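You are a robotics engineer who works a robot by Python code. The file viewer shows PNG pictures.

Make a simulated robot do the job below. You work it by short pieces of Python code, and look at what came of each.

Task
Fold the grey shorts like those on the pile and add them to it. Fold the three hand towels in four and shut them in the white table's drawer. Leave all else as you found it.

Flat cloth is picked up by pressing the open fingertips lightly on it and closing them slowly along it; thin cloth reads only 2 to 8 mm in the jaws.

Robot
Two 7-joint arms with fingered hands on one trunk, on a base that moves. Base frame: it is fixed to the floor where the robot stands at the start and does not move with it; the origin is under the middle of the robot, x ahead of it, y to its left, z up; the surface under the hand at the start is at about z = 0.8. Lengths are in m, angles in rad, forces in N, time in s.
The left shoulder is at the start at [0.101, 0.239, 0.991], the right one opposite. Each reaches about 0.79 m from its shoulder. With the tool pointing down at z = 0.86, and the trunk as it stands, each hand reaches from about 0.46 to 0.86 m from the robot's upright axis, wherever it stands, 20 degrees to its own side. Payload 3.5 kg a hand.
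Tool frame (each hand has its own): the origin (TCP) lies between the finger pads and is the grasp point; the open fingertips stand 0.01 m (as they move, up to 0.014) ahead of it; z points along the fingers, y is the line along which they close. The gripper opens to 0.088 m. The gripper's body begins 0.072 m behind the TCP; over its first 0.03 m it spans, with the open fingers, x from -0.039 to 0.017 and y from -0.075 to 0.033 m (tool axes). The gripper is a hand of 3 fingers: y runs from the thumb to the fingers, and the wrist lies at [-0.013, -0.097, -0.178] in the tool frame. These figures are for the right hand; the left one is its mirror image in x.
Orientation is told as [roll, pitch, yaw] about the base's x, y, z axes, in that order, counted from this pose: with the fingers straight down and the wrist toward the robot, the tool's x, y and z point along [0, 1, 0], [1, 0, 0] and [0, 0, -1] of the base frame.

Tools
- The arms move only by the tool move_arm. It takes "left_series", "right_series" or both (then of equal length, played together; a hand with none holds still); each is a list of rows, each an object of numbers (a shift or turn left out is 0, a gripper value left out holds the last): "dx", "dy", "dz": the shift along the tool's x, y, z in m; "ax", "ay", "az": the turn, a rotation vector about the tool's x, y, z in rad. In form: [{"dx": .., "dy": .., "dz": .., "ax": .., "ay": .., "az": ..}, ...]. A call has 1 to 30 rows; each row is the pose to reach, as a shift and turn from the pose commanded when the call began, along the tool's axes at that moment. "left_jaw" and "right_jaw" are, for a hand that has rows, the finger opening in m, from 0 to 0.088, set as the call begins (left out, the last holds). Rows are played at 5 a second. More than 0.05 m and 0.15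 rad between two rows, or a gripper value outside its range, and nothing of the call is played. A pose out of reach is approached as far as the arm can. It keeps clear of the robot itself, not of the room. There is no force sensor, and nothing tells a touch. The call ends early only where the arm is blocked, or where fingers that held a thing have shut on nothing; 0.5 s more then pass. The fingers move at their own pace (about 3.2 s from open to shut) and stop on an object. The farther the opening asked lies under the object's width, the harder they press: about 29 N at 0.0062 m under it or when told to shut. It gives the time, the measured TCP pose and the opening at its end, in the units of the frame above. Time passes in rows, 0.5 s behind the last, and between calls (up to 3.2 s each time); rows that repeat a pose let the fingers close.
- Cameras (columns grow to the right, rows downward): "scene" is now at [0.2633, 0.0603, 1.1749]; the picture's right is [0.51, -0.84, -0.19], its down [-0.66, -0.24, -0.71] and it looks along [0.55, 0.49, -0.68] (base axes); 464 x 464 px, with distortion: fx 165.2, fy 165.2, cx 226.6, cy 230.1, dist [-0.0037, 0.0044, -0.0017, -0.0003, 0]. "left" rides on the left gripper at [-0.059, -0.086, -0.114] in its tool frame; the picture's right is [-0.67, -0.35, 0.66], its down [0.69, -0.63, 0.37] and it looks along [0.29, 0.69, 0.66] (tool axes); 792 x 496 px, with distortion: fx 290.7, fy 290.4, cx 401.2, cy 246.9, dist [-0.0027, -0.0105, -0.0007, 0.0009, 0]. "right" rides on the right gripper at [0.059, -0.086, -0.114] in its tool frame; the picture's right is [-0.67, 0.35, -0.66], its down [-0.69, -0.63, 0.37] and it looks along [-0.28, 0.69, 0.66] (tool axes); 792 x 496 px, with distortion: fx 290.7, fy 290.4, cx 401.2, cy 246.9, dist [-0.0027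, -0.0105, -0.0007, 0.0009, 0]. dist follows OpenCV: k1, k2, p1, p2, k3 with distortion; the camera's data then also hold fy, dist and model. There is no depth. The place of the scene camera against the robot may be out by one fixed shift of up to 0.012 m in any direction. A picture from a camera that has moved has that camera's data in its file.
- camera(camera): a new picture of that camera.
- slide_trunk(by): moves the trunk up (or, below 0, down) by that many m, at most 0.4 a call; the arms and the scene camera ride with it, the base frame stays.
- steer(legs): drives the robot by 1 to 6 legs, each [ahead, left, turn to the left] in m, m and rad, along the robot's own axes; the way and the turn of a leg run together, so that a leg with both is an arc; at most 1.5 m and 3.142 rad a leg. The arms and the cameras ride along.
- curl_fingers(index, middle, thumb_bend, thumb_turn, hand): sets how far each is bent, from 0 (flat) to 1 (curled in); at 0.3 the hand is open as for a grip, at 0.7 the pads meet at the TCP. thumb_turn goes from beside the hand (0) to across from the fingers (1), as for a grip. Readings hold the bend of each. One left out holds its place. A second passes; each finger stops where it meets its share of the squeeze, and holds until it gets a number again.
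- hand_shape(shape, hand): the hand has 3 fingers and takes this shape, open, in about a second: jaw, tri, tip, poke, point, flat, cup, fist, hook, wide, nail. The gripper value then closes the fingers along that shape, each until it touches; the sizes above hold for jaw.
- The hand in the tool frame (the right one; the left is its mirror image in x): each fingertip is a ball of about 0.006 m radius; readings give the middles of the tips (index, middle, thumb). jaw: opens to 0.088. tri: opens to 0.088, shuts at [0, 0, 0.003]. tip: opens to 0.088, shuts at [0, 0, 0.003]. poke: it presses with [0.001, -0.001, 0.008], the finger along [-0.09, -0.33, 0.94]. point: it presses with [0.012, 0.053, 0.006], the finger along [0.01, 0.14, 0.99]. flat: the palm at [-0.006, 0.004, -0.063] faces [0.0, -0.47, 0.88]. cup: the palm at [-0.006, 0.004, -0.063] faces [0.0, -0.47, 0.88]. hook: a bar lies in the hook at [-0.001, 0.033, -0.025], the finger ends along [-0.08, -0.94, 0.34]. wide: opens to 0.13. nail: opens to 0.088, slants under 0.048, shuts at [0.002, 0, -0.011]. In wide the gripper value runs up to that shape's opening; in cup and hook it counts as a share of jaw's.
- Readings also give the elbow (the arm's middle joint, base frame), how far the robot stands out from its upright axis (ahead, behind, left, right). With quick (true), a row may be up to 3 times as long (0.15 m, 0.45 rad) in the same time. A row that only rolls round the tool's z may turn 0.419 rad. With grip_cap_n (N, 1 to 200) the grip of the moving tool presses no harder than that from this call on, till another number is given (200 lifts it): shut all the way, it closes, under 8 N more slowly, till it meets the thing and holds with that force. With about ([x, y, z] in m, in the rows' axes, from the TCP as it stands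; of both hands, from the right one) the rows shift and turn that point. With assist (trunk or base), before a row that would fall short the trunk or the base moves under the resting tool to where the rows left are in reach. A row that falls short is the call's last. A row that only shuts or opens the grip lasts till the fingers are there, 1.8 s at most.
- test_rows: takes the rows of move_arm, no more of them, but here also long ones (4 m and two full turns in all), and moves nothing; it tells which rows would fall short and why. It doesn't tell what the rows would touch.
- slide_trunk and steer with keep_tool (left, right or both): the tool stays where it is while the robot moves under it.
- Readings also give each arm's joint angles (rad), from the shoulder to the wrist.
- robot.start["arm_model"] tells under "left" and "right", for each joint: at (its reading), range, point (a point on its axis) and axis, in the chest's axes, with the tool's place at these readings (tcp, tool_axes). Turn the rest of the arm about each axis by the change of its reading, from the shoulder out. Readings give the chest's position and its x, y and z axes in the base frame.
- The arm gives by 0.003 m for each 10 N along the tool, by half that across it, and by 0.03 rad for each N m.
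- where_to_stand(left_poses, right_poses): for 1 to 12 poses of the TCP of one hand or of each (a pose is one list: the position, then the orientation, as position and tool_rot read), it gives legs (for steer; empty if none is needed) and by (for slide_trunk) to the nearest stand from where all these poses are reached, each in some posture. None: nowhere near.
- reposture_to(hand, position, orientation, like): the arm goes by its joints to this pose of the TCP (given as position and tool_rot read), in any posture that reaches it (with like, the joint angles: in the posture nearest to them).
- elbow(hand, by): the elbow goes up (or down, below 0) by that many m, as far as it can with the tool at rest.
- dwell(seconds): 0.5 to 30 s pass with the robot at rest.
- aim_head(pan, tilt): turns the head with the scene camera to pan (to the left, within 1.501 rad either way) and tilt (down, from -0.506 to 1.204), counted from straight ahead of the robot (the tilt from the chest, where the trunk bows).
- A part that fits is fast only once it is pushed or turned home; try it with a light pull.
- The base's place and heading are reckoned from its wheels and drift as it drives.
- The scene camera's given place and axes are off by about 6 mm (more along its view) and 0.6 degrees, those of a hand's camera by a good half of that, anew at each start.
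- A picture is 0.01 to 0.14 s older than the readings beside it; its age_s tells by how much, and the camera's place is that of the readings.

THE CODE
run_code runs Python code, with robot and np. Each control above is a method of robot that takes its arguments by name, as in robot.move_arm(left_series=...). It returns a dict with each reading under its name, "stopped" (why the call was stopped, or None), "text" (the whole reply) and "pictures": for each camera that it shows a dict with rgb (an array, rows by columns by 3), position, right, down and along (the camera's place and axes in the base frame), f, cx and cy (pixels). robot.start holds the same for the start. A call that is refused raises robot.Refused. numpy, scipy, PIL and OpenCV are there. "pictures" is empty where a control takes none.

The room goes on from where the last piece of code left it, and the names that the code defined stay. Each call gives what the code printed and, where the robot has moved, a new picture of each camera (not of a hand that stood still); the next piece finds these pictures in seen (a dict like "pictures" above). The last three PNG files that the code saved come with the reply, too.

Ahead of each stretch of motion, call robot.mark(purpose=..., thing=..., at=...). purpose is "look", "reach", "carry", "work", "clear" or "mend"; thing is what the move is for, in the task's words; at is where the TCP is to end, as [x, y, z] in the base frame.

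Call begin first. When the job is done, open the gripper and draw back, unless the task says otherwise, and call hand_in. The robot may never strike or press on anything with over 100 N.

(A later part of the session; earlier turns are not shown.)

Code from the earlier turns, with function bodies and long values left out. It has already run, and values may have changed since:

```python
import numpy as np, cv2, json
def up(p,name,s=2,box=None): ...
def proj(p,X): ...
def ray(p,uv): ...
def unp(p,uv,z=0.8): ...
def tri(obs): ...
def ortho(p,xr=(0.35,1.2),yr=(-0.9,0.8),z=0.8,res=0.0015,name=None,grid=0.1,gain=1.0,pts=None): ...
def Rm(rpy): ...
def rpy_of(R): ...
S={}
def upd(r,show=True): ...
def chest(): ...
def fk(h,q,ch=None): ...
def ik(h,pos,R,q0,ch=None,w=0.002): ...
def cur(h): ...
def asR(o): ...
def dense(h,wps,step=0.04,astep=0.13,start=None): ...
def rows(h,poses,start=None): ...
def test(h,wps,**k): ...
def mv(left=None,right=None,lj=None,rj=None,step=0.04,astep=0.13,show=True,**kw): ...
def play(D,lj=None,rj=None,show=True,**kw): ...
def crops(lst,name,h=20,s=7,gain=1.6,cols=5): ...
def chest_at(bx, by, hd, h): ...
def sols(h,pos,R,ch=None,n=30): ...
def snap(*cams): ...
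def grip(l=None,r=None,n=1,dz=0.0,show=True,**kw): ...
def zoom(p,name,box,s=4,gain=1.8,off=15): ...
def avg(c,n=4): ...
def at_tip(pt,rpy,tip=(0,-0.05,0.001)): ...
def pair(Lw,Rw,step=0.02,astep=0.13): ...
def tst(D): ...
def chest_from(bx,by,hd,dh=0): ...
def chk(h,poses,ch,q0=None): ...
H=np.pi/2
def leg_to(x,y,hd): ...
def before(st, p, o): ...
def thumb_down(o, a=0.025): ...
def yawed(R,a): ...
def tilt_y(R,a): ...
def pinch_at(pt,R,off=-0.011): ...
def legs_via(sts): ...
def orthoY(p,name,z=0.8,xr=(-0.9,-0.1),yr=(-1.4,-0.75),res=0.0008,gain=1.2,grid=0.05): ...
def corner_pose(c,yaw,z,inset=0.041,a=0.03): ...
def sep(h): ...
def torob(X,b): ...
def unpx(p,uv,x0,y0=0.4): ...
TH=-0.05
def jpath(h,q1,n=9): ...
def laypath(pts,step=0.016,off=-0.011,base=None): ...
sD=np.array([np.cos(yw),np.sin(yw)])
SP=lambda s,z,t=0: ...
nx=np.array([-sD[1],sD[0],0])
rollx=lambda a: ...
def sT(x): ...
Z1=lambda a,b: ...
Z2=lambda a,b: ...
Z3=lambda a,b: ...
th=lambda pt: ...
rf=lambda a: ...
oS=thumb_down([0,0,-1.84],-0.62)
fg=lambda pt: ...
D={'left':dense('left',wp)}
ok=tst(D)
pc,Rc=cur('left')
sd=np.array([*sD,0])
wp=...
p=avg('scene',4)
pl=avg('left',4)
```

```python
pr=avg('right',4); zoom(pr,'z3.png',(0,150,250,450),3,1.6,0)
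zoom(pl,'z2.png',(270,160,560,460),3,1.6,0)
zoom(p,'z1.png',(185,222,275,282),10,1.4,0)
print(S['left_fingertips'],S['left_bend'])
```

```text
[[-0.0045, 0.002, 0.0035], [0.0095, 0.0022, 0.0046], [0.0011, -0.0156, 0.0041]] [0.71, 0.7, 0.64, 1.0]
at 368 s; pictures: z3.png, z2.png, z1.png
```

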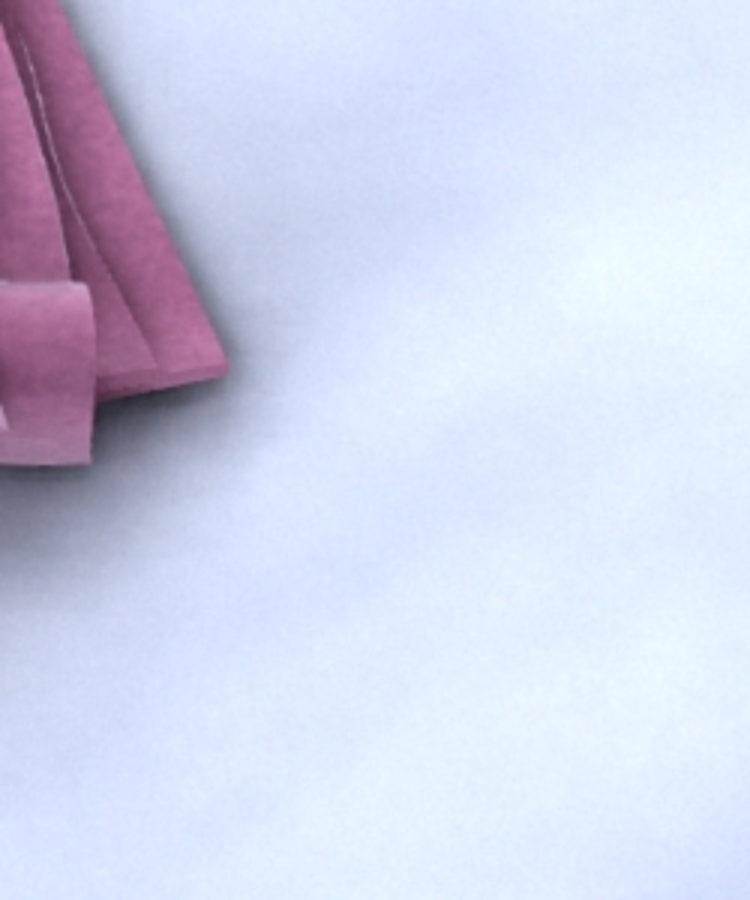

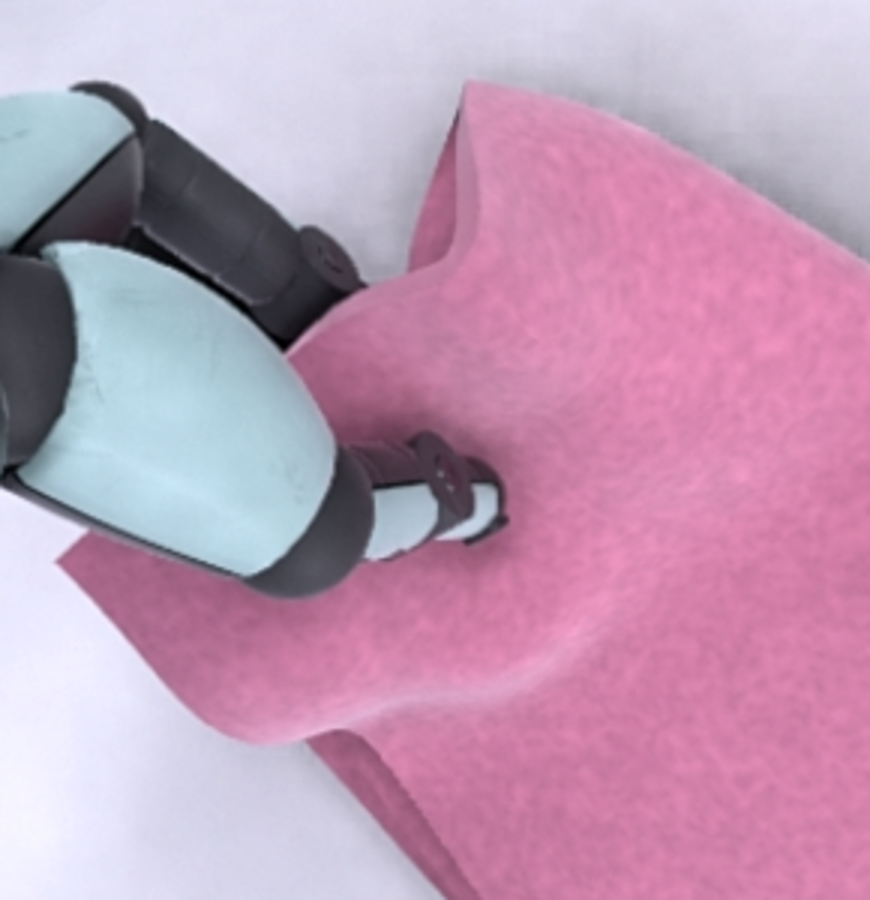

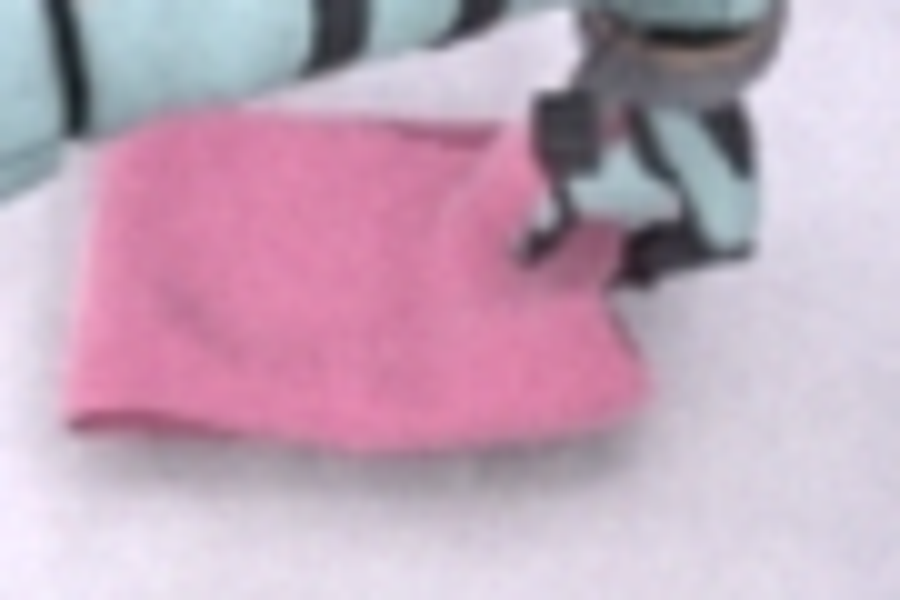

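```python
print(unp(pr,(76,273),0.806))
pc,Rc=cur('left')
oF=thumb_down([0,0,-1.68],0.055)
wp=[(pc-Rc[:,2]*0.003+np.array([0,0,0.004]),Rc,0.0015),(pc+0.045*sd+np.array([0,0,0.016]),Rc,0.01),(pc+0.04*sd+np.array([0,0,0.06]),thumb_down([0,0,-1.7],-0.35),0.02),([0.712,-0.195,0.91],oF,0.02)]
D={'left':dense('left',wp)}
ok=tst(D);print(ok)
if ok:
    robot.mark(purpose='clear',thing='pink hand towel',at=[0.712,-0.195,0.91])
    play(D,lj=0.07)
    p=avg('scene',4); ortho(p,(0.55,0.9),(-0.35,0.1),0.822,0.0006,'o1.png',grid=0.05,gain=1.4)
    pl=avg('left',4); ortho(pl,(0.55,0.9),(-0.35,0.1),0.822,0.0006,'o3.png',grid=0.05,gain=1.4)
    pr=avg('right',4); zoom(pr,'z3.png',(0,150,250,450),3,1.6,0)
```

```text
[[ 0.7868 -0.2469  0.806 ]]
True
t 372.5 stopped None
  left [0.7115, -0.1944, 0.91] [0.002, -0.052, -1.674] gap 0.069 q [1.229, 0.538, -0.979, 1.435, 1.974, -1.304, -0.328] elb [0.568, 0.147, 1.067]
  right [0.8677, -0.3732, 0.9908] [0.0, 0.01, 0.302] gap 0.0495 q [1.333, 0.908, -0.953, 1.316, 1.566, -1.286, 0.714] elb [0.528, -0.554, 1.141]
  base [0.2143, -0.1497, -0.029] trunk [-0.239, 0.215] chest [0.2279, -0.151, 1.1624] [0.9914, -0.0294, -0.1276] out [0.72, 0.26, 0.38, 0.47]
at 372 s; pictures: scene, left, o1.png, o3.png, z3.png
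```

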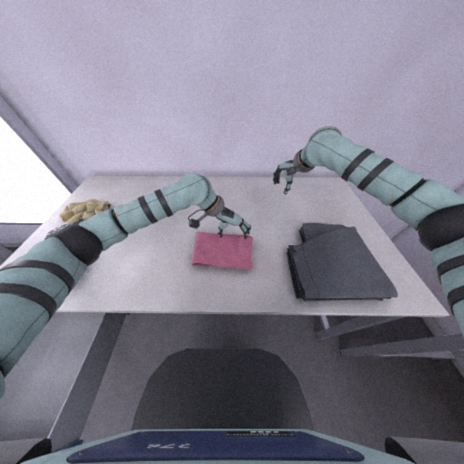

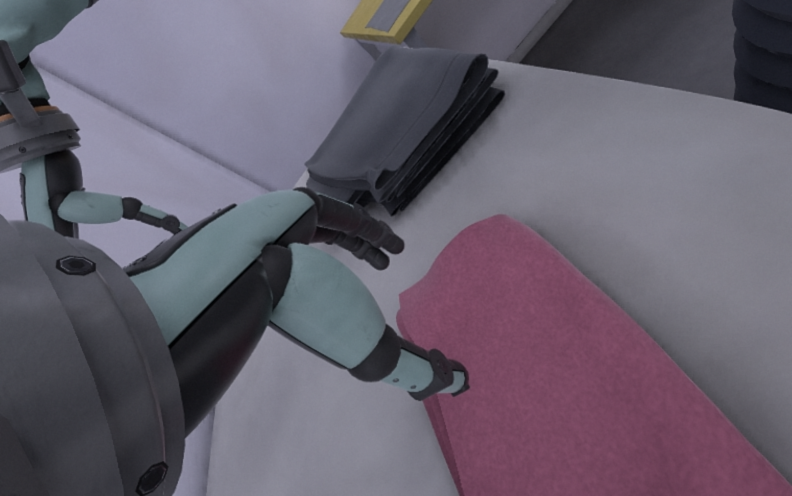

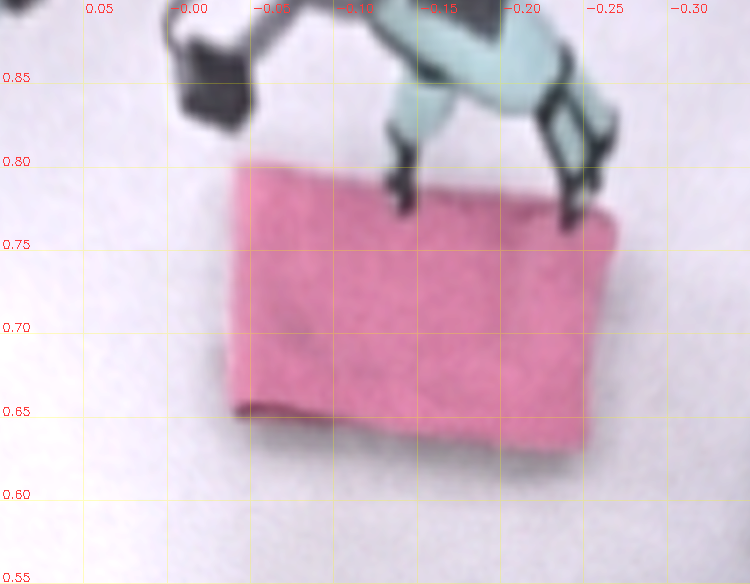

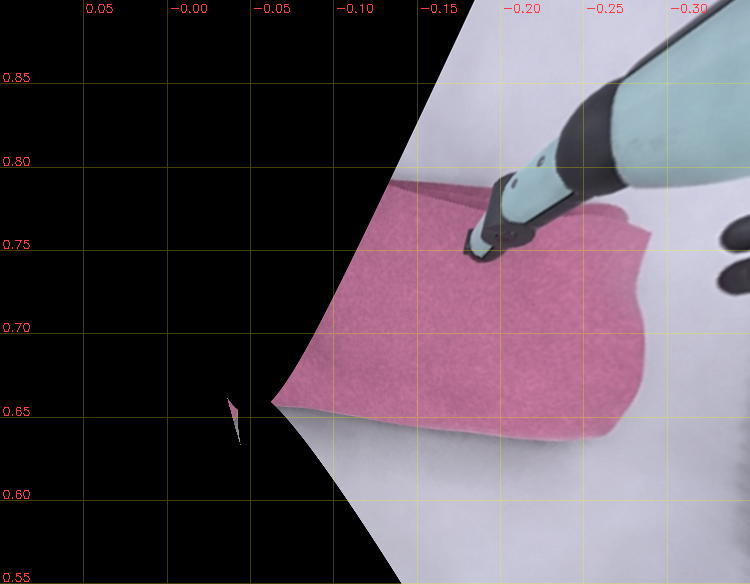

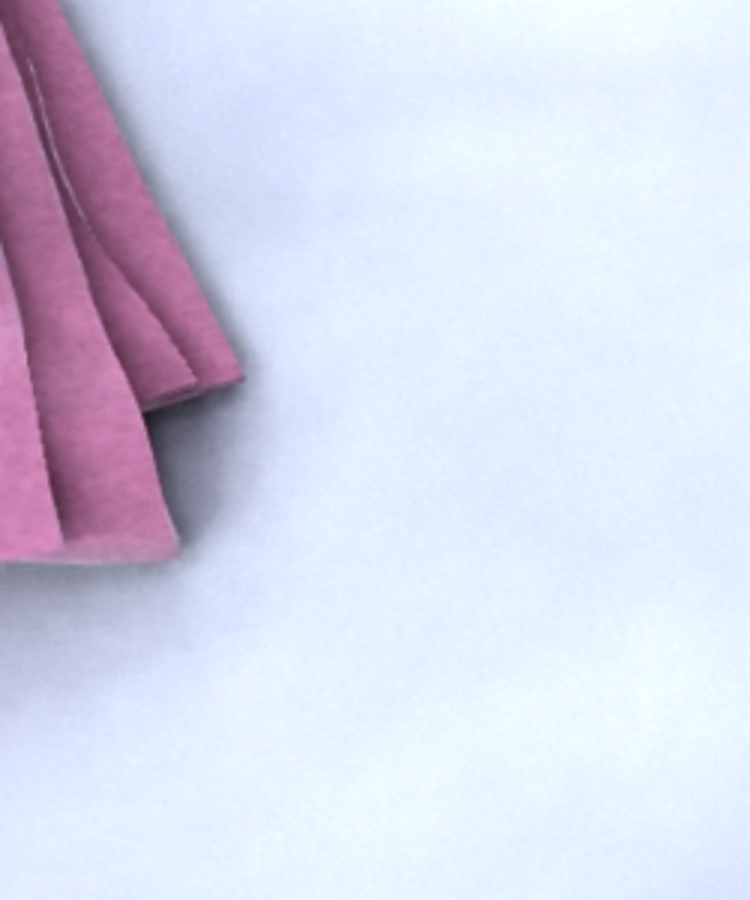

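```python
oF=thumb_down([0,0,-1.66],0.055)
tp=np.array([0.716,-0.182,0.8145])
robot.mark(purpose='reach',thing='pink hand towel',at=tp.tolist())
mv(left=[(tp+[0,0,0.04],oF,0.025),(tp+[0,0,0.012],oF,0.012),(tp,oF,0.005)],lj=0.07)
grip(l=0,n=13,dz=0.002)
print(sep('left'))
pr=avg('right',4); zoom(pr,'z3.png',(0,150,250,450),3,1.6,0)
p=avg('scene',4); ortho(p,(0.55,0.9),(-0.35,0.1),0.822,0.0006,'o1.png',grid=0.05,gain=1.4)
```

```text
t 374.7 stopped None
  left [0.7151, -0.1841, 0.8207] [0.003, -0.054, -1.665] gap 0.0711 q [1.082, 0.457, -0.986, 1.278, 1.881, -1.215, -0.543] elb [0.548, 0.1381, 1.019]
  right [0.8665, -0.3734, 0.991] [0.0, 0.009, 0.302] gap 0.0495 q [1.333, 0.902, -0.953, 1.309, 1.566, -1.285, 0.709] elb [0.528, -0.553, 1.141]
  base [0.2143, -0.1497, -0.029] trunk [-0.239, 0.215] chest [0.2254, -0.1512, 1.1626] [0.9917, -0.0294, -0.1253] out [0.72, 0.26, 0.37, 0.47]
  OFF left [-0.0009 -0.0021  0.0062] 0.006
t 380.8 stopped None
  left [0.7155, -0.1838, 0.8207] [0.007, -0.056, -1.667] gap 0.0002 q [1.082, 0.457, -0.984, 1.276, 1.881, -1.215, -0.548] elb [0.548, 0.1371, 1.019]
  right [0.8665, -0.373, 0.9916] [0.0, 0.009, 0.302] gap 0.0495 q [1.335, 0.902, -0.953, 1.307, 1.566, -1.285, 0.707] elb [0.529, -0.553, 1.141]
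  base [0.2143, -0.1496, -0.029] trunk [-0.239, 0.215] chest [0.225, -0.1507, 1.1626] [0.9917, -0.0295, -0.125] out [0.72, 0.26, 0.37, 0.47]
(0.0245, -0.0176)
at 381 s; pictures: scene, left, z3.png, o1.png
```

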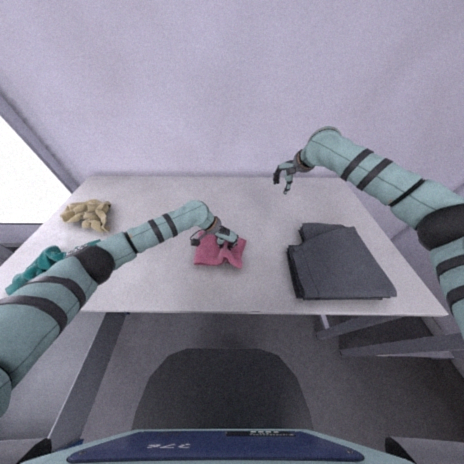

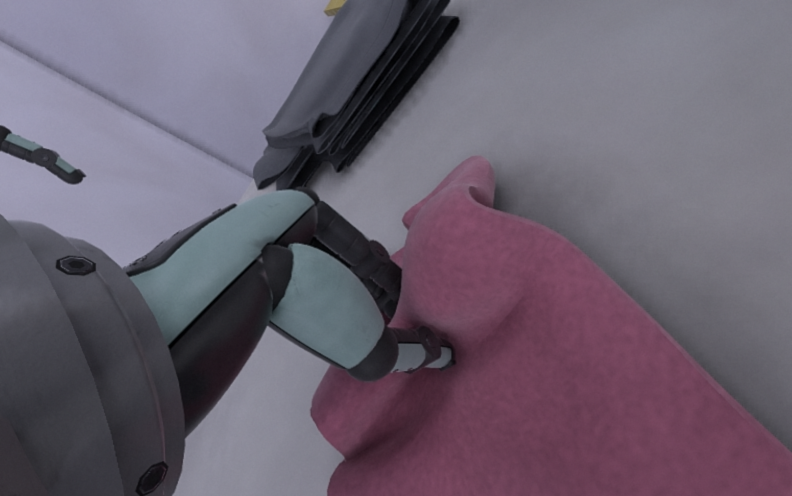

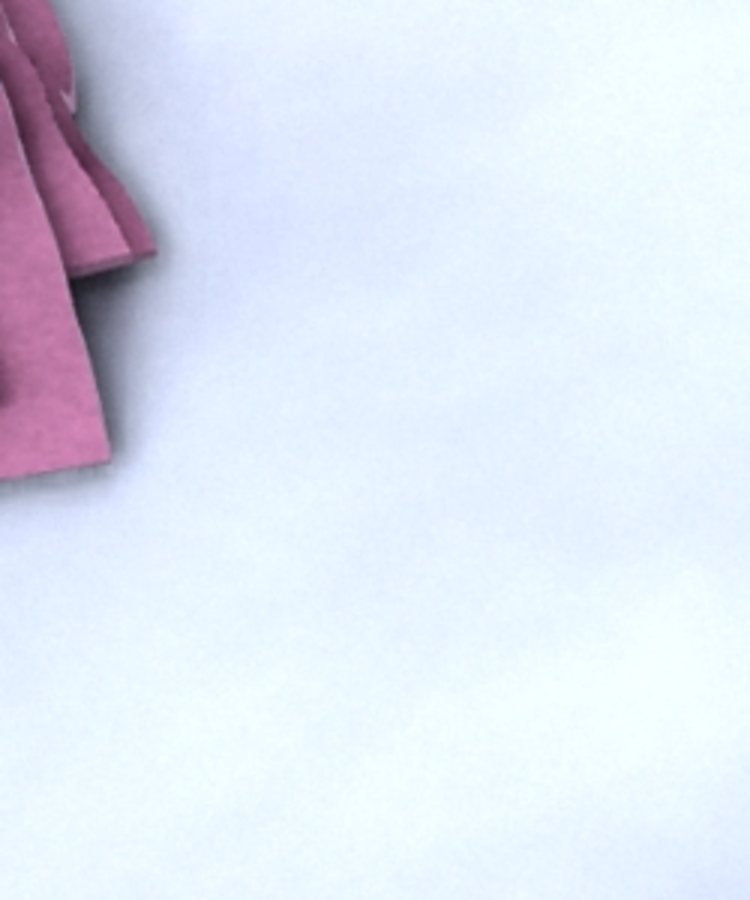

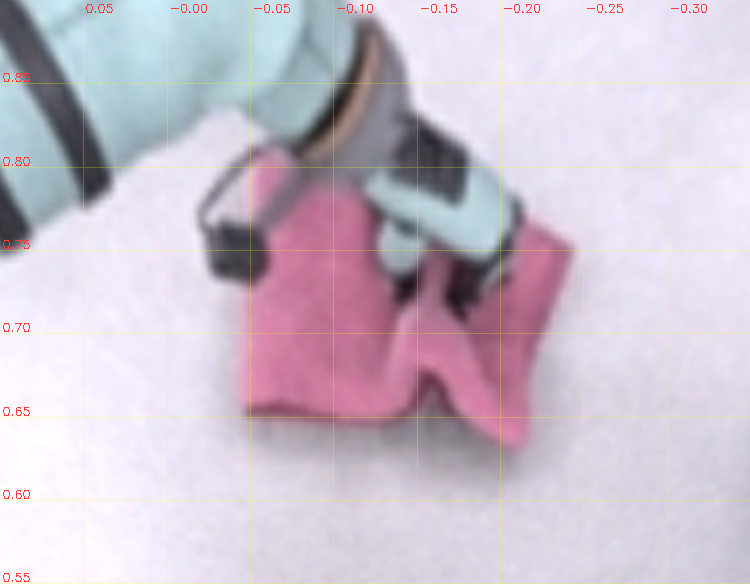

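```python
pc,Rc=cur('left')
robot.mark(purpose='carry',thing='pink hand towel',at=[0.385,0.36,0.665])
mv(left=[(pc+[0,0.015,0.04],Rc,0.015),(pc+[-0.01,0.05,0.10],Rc,0.02),(pc+[-0.03,0.10,0.17],Rc,0.025)])
print(sep('left'))
p=avg('scene',4); zoom(p,'z1.png',(130,150,280,290),6,1.4,0)
pts=[(0.30,0.97,0.0),(0.47,0.90,0.2),(0.49,0.78,0.35),(0.44,0.72,0.3),(0.375,0.665,0.05)]
for (bx,by,dh) in [(0.15,-0.03,0),(0.15,-0.06,0),(0.15,-0.03,-0.1),(0.2,-0.08,0),(0.11,-0.03,0)]:
    print(bx,by,dh); chk('left',[(np.array([0.62,0.05,0.99]),Rc),(np.array([0.5,0.18,0.98]),Rc)]+[(a,b) for a,b,c in laypath(pts)],chest_from(bx,by,-0.035,dh))
```

```text
t 383.5 stopped None
  left [0.6859, -0.0824, 0.9833] [0.002, -0.065, -1.665] gap 0.0 q [1.178, 0.916, -0.85, 1.758, 2.21, -1.415, -0.274] elb [0.535, 0.25, 1.106]
  right [0.8675, -0.3728, 0.991] [0.0, 0.01, 0.302] gap 0.0495 q [1.333, 0.906, -0.953, 1.316, 1.566, -1.286, 0.712] elb [0.528, -0.554, 1.141]
  base [0.2143, -0.1497, -0.029] trunk [-0.239, 0.215] chest [0.2275, -0.1503, 1.1624] [0.9914, -0.0295, -0.1273] out [0.72, 0.26, 0.48, 0.47]
  OFF left [ 0.0004  0.0014 -0.0074] 0.01
(0.0254, -0.0162)
0.15 -0.03 0
  left [0.62 0.05 0.99] err 0.000 0.00 marg 0.62 [ 1.17  0.96 -0.84  1.77  2.24 -1.43 -0.29] elb [0.47 0.38 1.11]
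  left [0.5  0.18 0.98] err 0.000 0.00 marg 0.29 [ 0.72  1.56 -0.61  2.23  2.45 -1.21 -0.61] elb [0.32 0.49 1.17]
  left [0.377 0.289 0.97 ] err 0.000 0.00 marg 0.05 [ 1.05  2.29 -1.43  2.45  2.81 -1.01 -1.46] elb [0.17 0.46 1.31]
  left [0.386 0.459 0.898] err 0.000 0.00 marg 0.09 [ 0.95  2.16 -1.63  1.96  2.77 -1.1  -1.8 ] elb [0.2  0.48 1.29]
  left [0.387 0.48  0.777] err 0.000 0.00 marg 0.36 [ 0.81  1.86 -1.73  1.82  2.5  -0.69 -1.88] elb [0.26 0.5  1.22]
  left [0.384 0.429 0.717] err 0.000 0.00 marg 0.43 [ 0.76  1.67 -1.76  1.81  2.44 -0.51 -1.88] elb [0.29 0.5  1.18]
  left [0.381 0.364 0.665] err 0.000 0.00 marg 0.07 [ 0.49  1.46 -1.52  1.64  2.79 -0.62 -2.19] elb [0.29 0.49 1.11]
0.15 -0.06 0
  left [0.62 0.05 0.99] err 0.000 0.00 marg 0.57 [ 1.13  1.03 -0.8   1.78  2.3  -1.46 -0.35] elb [0.45 0.37 1.11]
  left [0.5  0.18 0.98] err 0.000 0.00 marg 0.29 [ 0.7   1.68 -0.66  2.19  2.57 -1.18 -0.8 ] elb [0.3  0.46 1.2 ]
  left [0.377 0.289 0.97 ] err 0.000 0.00 marg 0.05 [ 1.24  2.31 -1.62  2.36  2.81 -1.16 -1.46] elb [0.15 0.44 1.3 ]
  left [0.386 0.459 0.898] err 0.000 0.00 marg 0.08 [ 1.15  2.14 -1.82  1.84  2.78 -1.21 -1.82] elb [0.2  0.45 1.28]
  left [0.387 0.48  0.777] err 0.000 0.00 marg 0.21 [ 0.97  1.84 -1.93  1.71  2.65 -0.75 -2.03] elb [0.27 0.47 1.22]
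  left [0.384 0.429 0.717] err 0.000 0.00 marg 0.18 [ 0.87  1.67 -1.92  1.71  2.68 -0.56 -2.11] elb [0.3  0.47 1.18]
  left [0.381 0.364 0.665] err 0.000 0.00 marg 0.05 [ 0.39  1.47 -1.38  1.55  2.81 -0.75 -2.19] elb [0.28 0.47 1.11]
0.15 -0.03 -0.1
  left [0.62 0.05 0.99] err 0.000 0.00 marg 0.41 [ 1.45  1.1  -0.77  1.87  2.45 -1.54 -0.07] elb [0.5  0.39 1.06]
  left [0.5  0.18 0.98] err 0.000 0.00 marg 0.14 [ 0.63  1.43  0.07  2.28  2.72 -1.7  -0.1 ] elb [0.36 0.49 1.03]
  left [0.377 0.289 0.97 ] err 0.032 0.06 marg 0.05 [-1.07  1.35  1.4   2.46  2.81 -1.54 -0.71] elb [0.14 0.49 1.11]
  left [0.386 0.459 0.898] err 0.000 0.00 marg 0.05 [-1.1   1.3   1.22  1.99  2.77 -1.92 -1.05] elb [0.12 0.48 1.1 ]
  left [0.387 0.48  0.777] err 0.000 0.00 marg 0.33 [-0.82  1.24  0.74  1.99  2.27 -1.68 -1.16] elb [0.13 0.49 1.04]
  left [0.384 0.429 0.717] err 0.000 0.00 marg 0.45 [-0.67  1.16  0.48  2.06  2.08 -1.57 -1.12] elb [0.13 0.48 1.  ]
  left [0.381 0.364 0.665] err 0.000 0.00 marg 0.52 [-0.51  1.01  0.25  1.99  2.13 -1.56 -1.22] elb [0.13 0.46 0.94]
0.2 -0.08 0
  left [0.62 0.05 0.99] err 0.000 0.00 marg 0.51 [ 1.02  1.17 -0.75  2.    2.29 -1.38 -0.31] elb [0.47 0.38 1.12]
  left [0.5  0.18 0.98] err 0.000 0.00 marg 0.21 [ 0.04  1.31  0.19  2.3   2.5  -1.66 -0.43] elb [0.29 0.45 1.09]
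  left [0.377 0.289 0.97 ] err 0.000 0.00 marg 0.08 [-0.69  1.    0.9   2.35  2.78 -2.1  -0.58] elb [0.12 0.41 1.07]
  left [0.386 0.459 0.898] err 0.000 0.00 marg 0.27 [-0.58  1.    0.81  1.82  2.59 -2.39 -0.9 ] elb [0.14 0.42 1.05]
  left [0.387 0.48  0.777] err 0.000 0.00 marg 0.46 [-0.34  0.68  0.7   1.7   2.02 -2.4  -1.13] elb [0.16 0.36 0.96]
  left [0.384 0.429 0.717] err 0.000 0.00 marg 0.52 [-0.3   0.49  0.65  1.71  1.83 -2.34 -1.22] elb [0.16 0.32 0.92]
  left [0.381 0.364 0.665] err 0.000 0.00 marg 0.52 [-0.25  0.38  0.6   1.56  1.9  -2.34 -1.3 ] elb [0.17 0.29 0.9 ]
0.11 -0.03 0
  left [0.62 0.05 0.99] err 0.000 0.00 marg 0.58 [ 1.22  0.88 -0.84  1.57  2.28 -1.5  -0.37] elb [0.44 0.36 1.11]
  left [0.5  0.18 0.98] err 0.000 0.00 marg 0.42 [ 0.79  1.43 -0.62  2.07  2.45 -1.35 -0.57] elb [0.31 0.48 1.15]
  left [0.377 0.289 0.97 ] err 0.000 0.00 marg 0.05 [ 1.02  2.16 -1.32  2.34  2.81 -1.04 -1.37] elb [0.16 0.48 1.29]
  left [0.386 0.459 0.898] err 0.000 0.00 marg 0.08 [ 0.9   2.06 -1.5   1.87  2.78 -1.16 -1.71] elb [0.19 0.49 1.27]
  left [0.387 0.48  0.777] err 0.000 0.00 marg 0.38 [ 0.78  1.78 -1.59  1.73  2.49 -0.8  -1.76] elb [0.24 0.5  1.21]
  left [0.384 0.429 0.717] err 0.000 0.00 marg 0.45 [ 0.73  1.62 -1.62  1.72  2.41 -0.63 -1.75] elb [0.26 0.5  1.16]
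  left [0.381 0.364 0.665] err 0.000 0.00 marg 0.14 [ 0.52  1.41 -1.43  1.55  2.72 -0.73 -2.03] elb [0.26 0.49 1.1 ]
at 384 s; pictures: scene, left, z1.png
```

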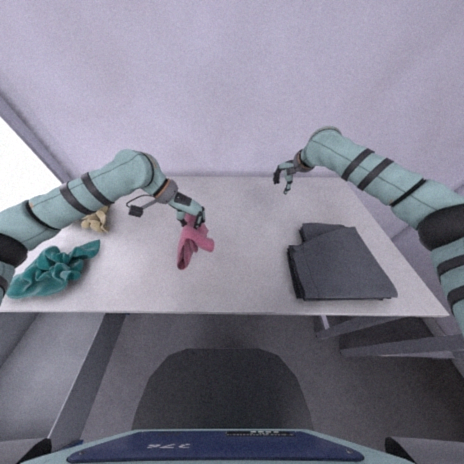

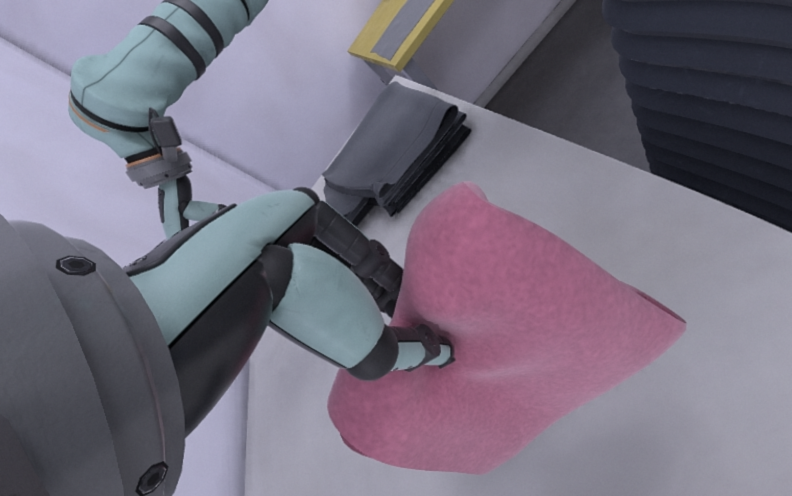

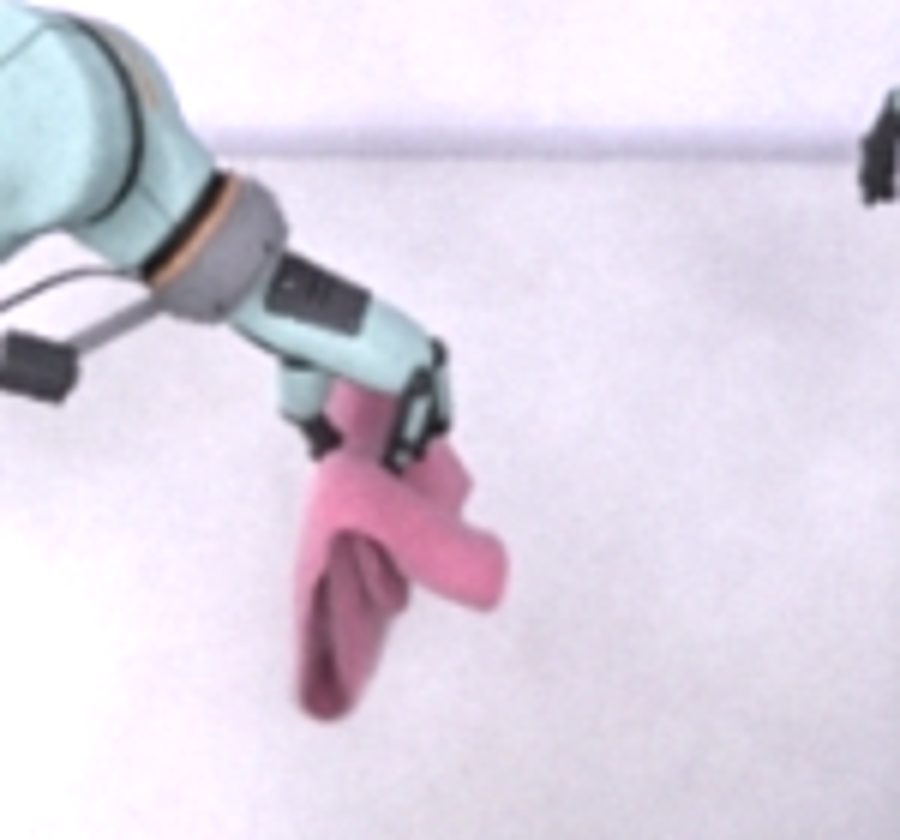

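```python
r=robot.steer(legs=[leg_to(0.17,-0.06,-0.035)]);upd(r)
print(sep('left'))
off=sep('left')[1]
oD=thumb_down([0,0,-H+TH],0.055)
def lay(pts,step=0.016,x0=0.385):
    return [pinch_at([x0+0.05*(y-0.4),y,z],tilt_y(oD,t),off)+(step,) for y,z,t in pts]
wp=[(np.array([0.53,0.15,0.985]),oD,0.04)]+lay([(0.33,0.96,0.1),(0.44,0.91,0.3)],0.04)+lay([(0.475,0.80,0.45)],0.03)
D={'left':dense('left',wp)}
print(len(D['left']),tst(D))
D2={'left':dense('left',wp+lay([(0.44,0.72,0.3),(0.375,0.665,0.0)],0.04))}
print(len(D2['left']),tst(D2))
```

```text
t 387.9 stopped None
  left [0.642, 0.0067, 0.9825] [0.002, -0.059, -1.67] gap 0.0 q [1.18, 0.915, -0.853, 1.756, 2.208, -1.417, -0.272] elb [0.493, 0.339, 1.107]
  right [0.8221, -0.2846, 0.9909] [0.0, 0.011, 0.297] gap 0.0495 q [1.333, 0.906, -0.953, 1.314, 1.566, -1.286, 0.71] elb [0.482, -0.465, 1.141]
  base [0.1729, -0.0607, -0.034] trunk [-0.239, 0.216] chest [0.1829, -0.0591, 1.1625] [0.9913, -0.0342, -0.127] out [0.72, 0.26, 0.48, 0.47]
(0.0254, -0.0162)
19 True
25 True
at 388 s; pictures: scene, right, left
```

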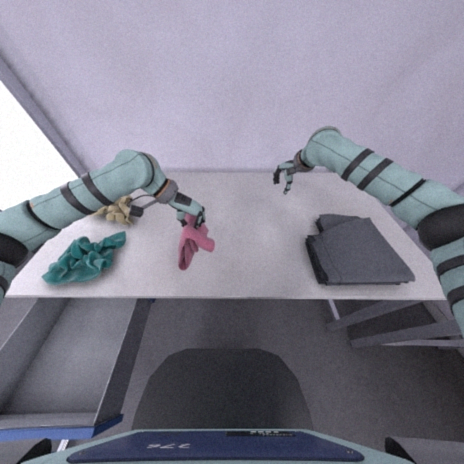

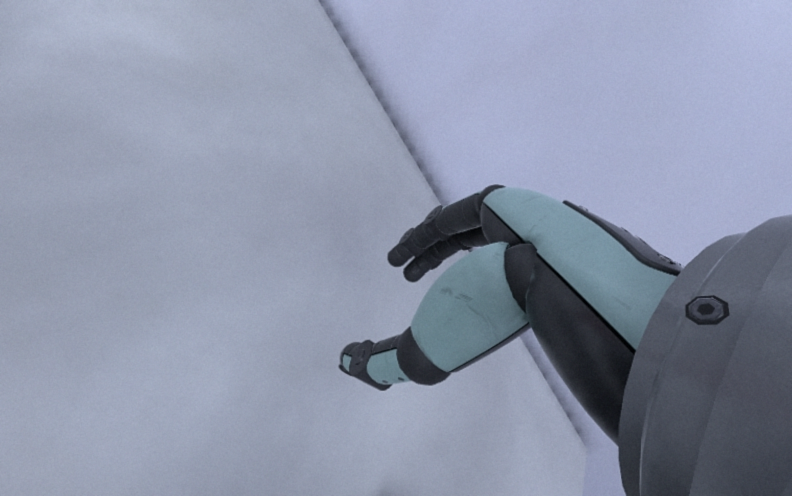

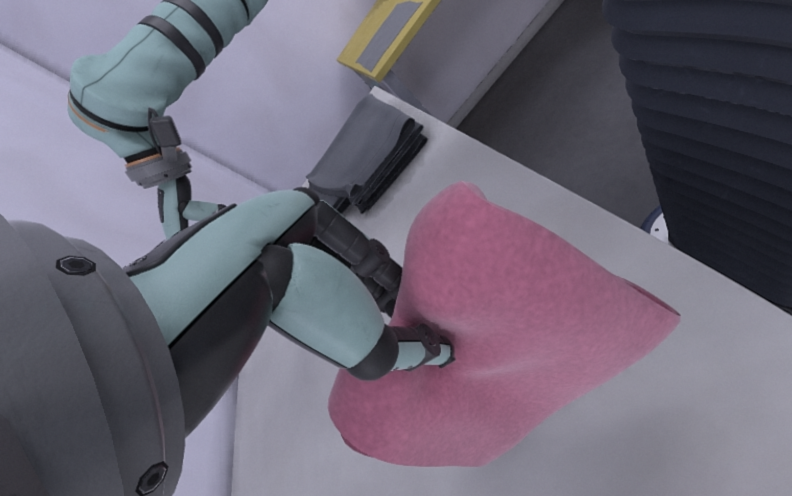

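```python
p=avg('scene',4); ortho(p,(0.1,0.65),(0.1,0.7),0.768,0.0008,'o1.png',grid=0.05,gain=1.5)
print(unp(p,(97,424),0.768),unp(p,(141,300),0.768))
```

```text
[[0.2338 0.2378 0.768 ]] [[0.5083 0.219  0.768 ]]
at 389 s; pictures: o1.png
```

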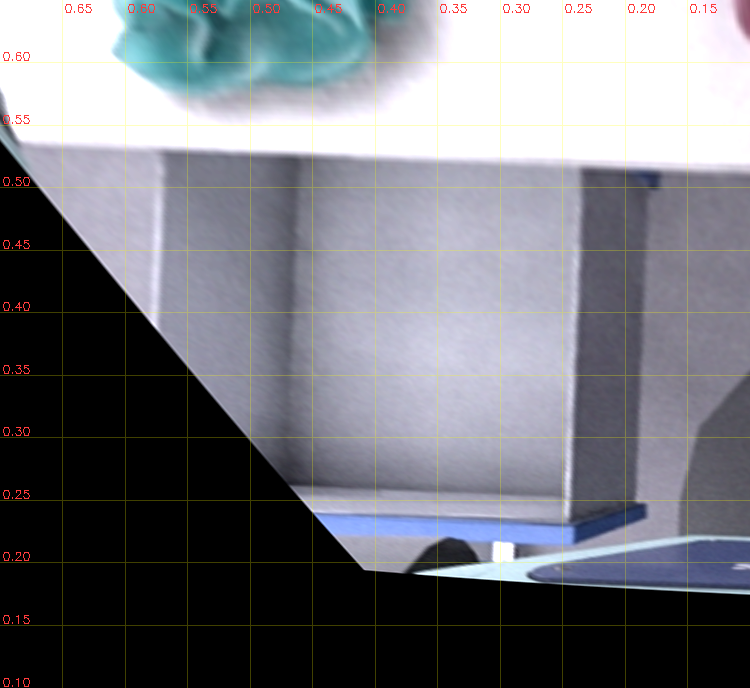

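```python
robot.mark(purpose='carry',thing='pink hand towel',at=[0.385,0.36,0.665])
play(D);print(sep('left'))
p=avg('scene',4); zoom(p,'z1.png',(0,260,170,430),5,1.5,0)
```

```text
t 393.1 stopped None
  left [0.3879, 0.4595, 0.7932] [-0.025, 0.387, -1.623] gap 0.0007 q [0.742, 1.953, -1.667, 1.93, 2.346, -0.648, -1.772] elb [0.262, 0.467, 1.246]
  right [0.822, -0.2847, 0.9912] [0.0, 0.011, 0.297] gap 0.0495 q [1.335, 0.904, -0.953, 1.309, 1.566, -1.285, 0.707] elb [0.4821, -0.464, 1.141]
  base [0.1731, -0.061, -0.034] trunk [-0.239, 0.216] chest [0.182, -0.0588, 1.1625] [0.9914, -0.0345, -0.1261] out [0.72, 0.26, 0.61, 0.46]
(0.0227, -0.0162)
at 393 s; pictures: scene, left, z1.png
```

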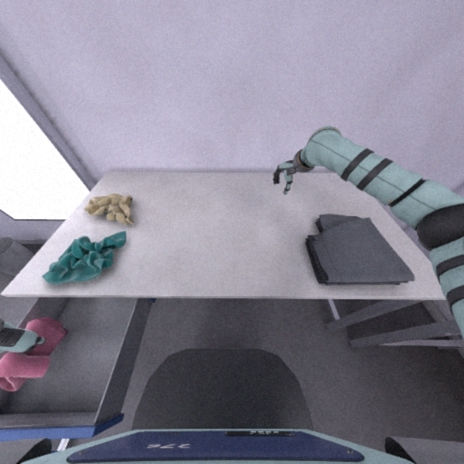

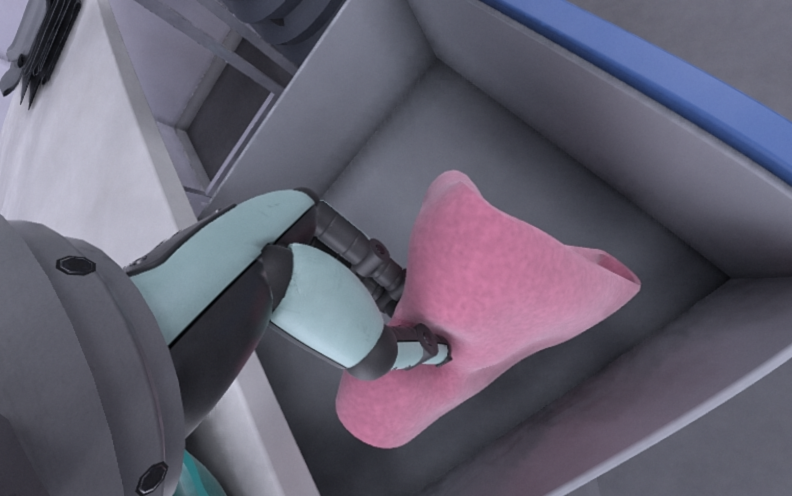

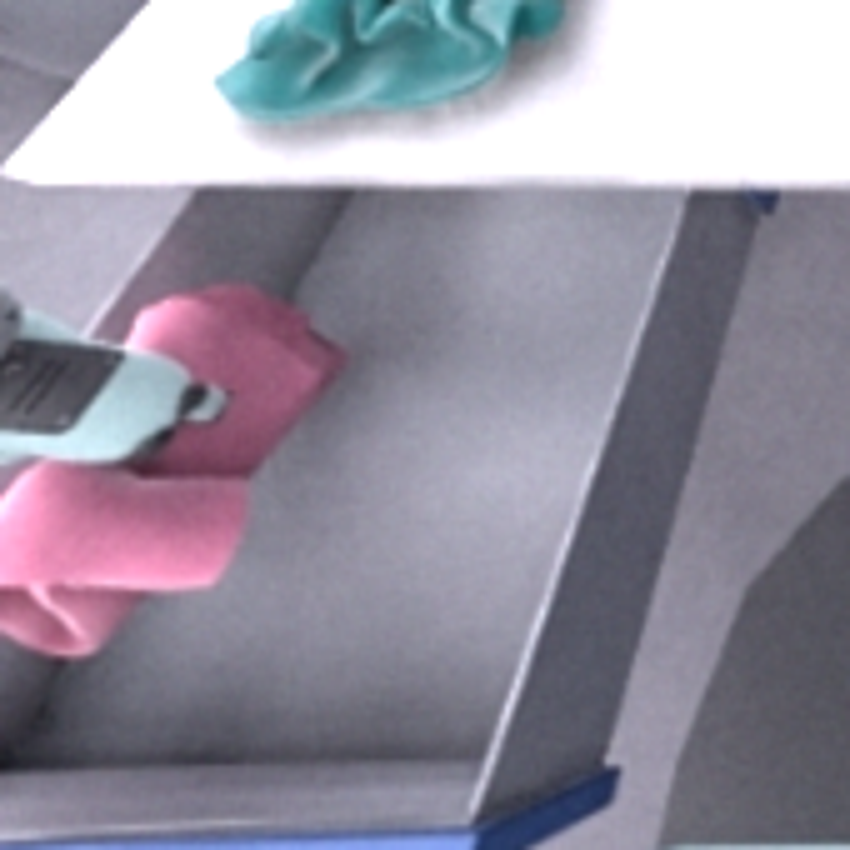

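```python
wp=lay([(0.485,0.768,0.45),(0.45,0.755,0.4),(0.41,0.735,0.25),(0.368,0.705,0.0),(0.372,0.685,-0.08),(0.385,0.668,-0.02),(0.386,0.6595,0.0)],0.012)
D={'left':dense('left',wp)}
ok=tst(D);print(len(D['left']),ok, wp[-1][0])
if ok:
    play(D)
    p=avg('scene',4); zoom(p,'z1.png',(0,260,170,430),5,1.5,0)
```

```text
21 True [0.38349156 0.36984471 0.66039055]
t 399.0 stopped None
  left [0.3842, 0.368, 0.6697] [0.005, -0.049, -1.62] gap 0.0005 q [0.042, 1.421, -0.941, 1.515, 2.712, -0.93, -2.094] elb [0.253, 0.472, 1.089]
  right [0.8214, -0.288, 0.9905] [0.004, 0.009, 0.297] gap 0.0495 q [1.335, 0.899, -0.953, 1.302, 1.566, -1.285, 0.703] elb [0.483, -0.463, 1.14]
  base [0.173, -0.0611, -0.034] trunk [-0.239, 0.216] chest [0.1802, -0.063, 1.1627] [0.9916, -0.034, -0.1245] out [0.72, 0.26, 0.6, 0.47]
  OFF left [ 0.0007 -0.0018  0.0093] 0.008
at 399 s; pictures: scene, right, left, z1.png
```

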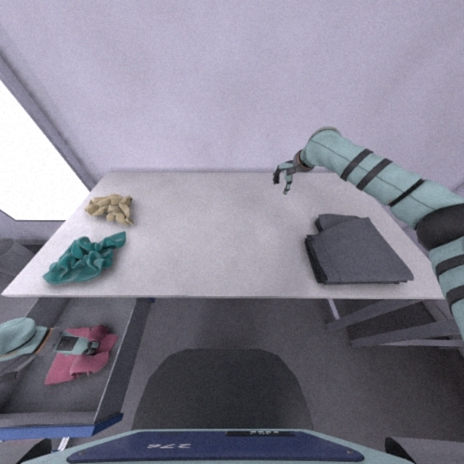

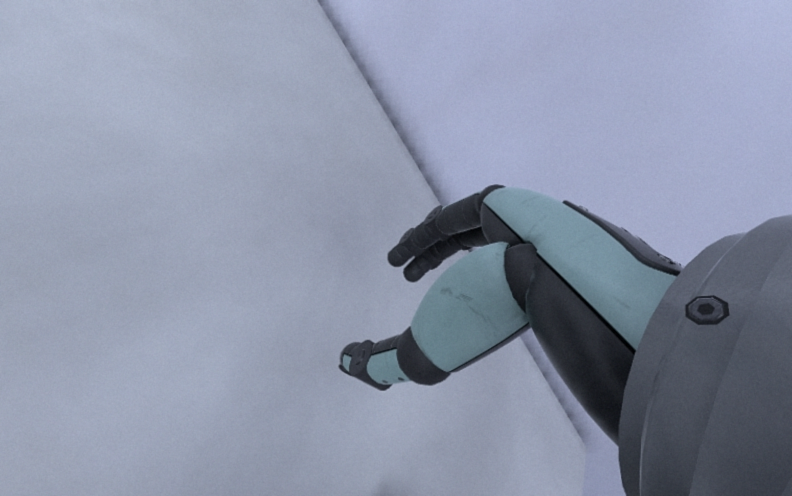

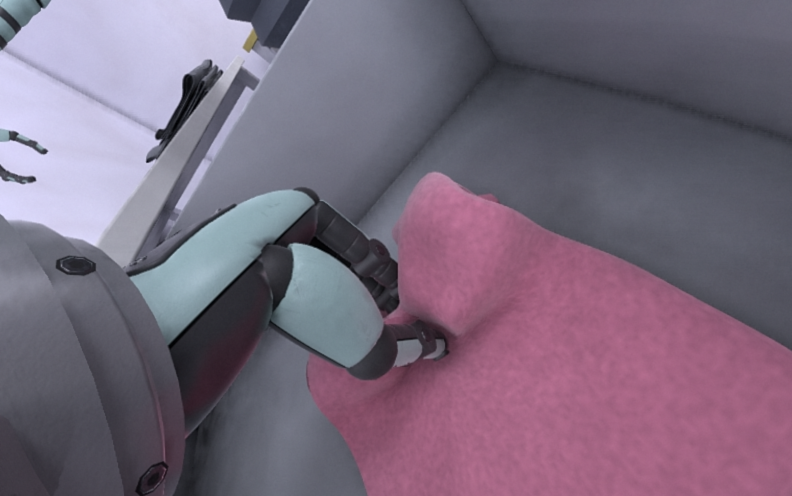

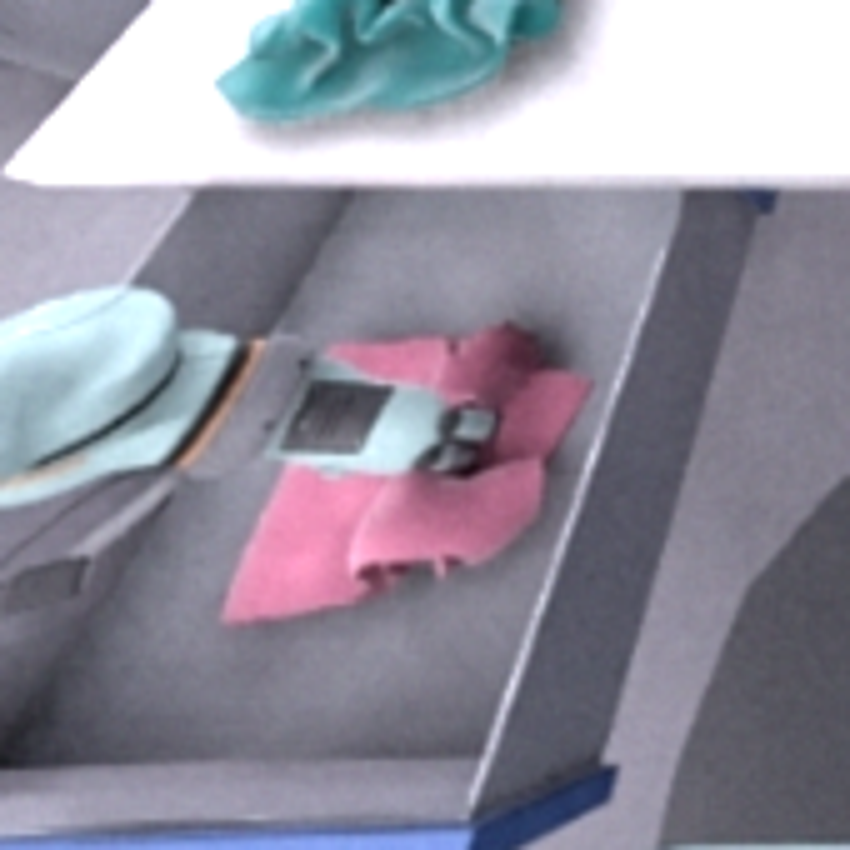

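```python
p=avg('scene',12); zoom(p,'z1.png',(35,315,125,395),11,1.9,10)
pl=avg('left',4); zoom(pl,'z2.png',(280,140,620,496),2.6,1.7,0)
ortho(p,(0.25,0.52),(0.22,0.58),0.66,0.0004,'o1.png',grid=0.05,gain=1.7)
```

```text
at 399 s; pictures: z1.png, z2.png, o1.png
```

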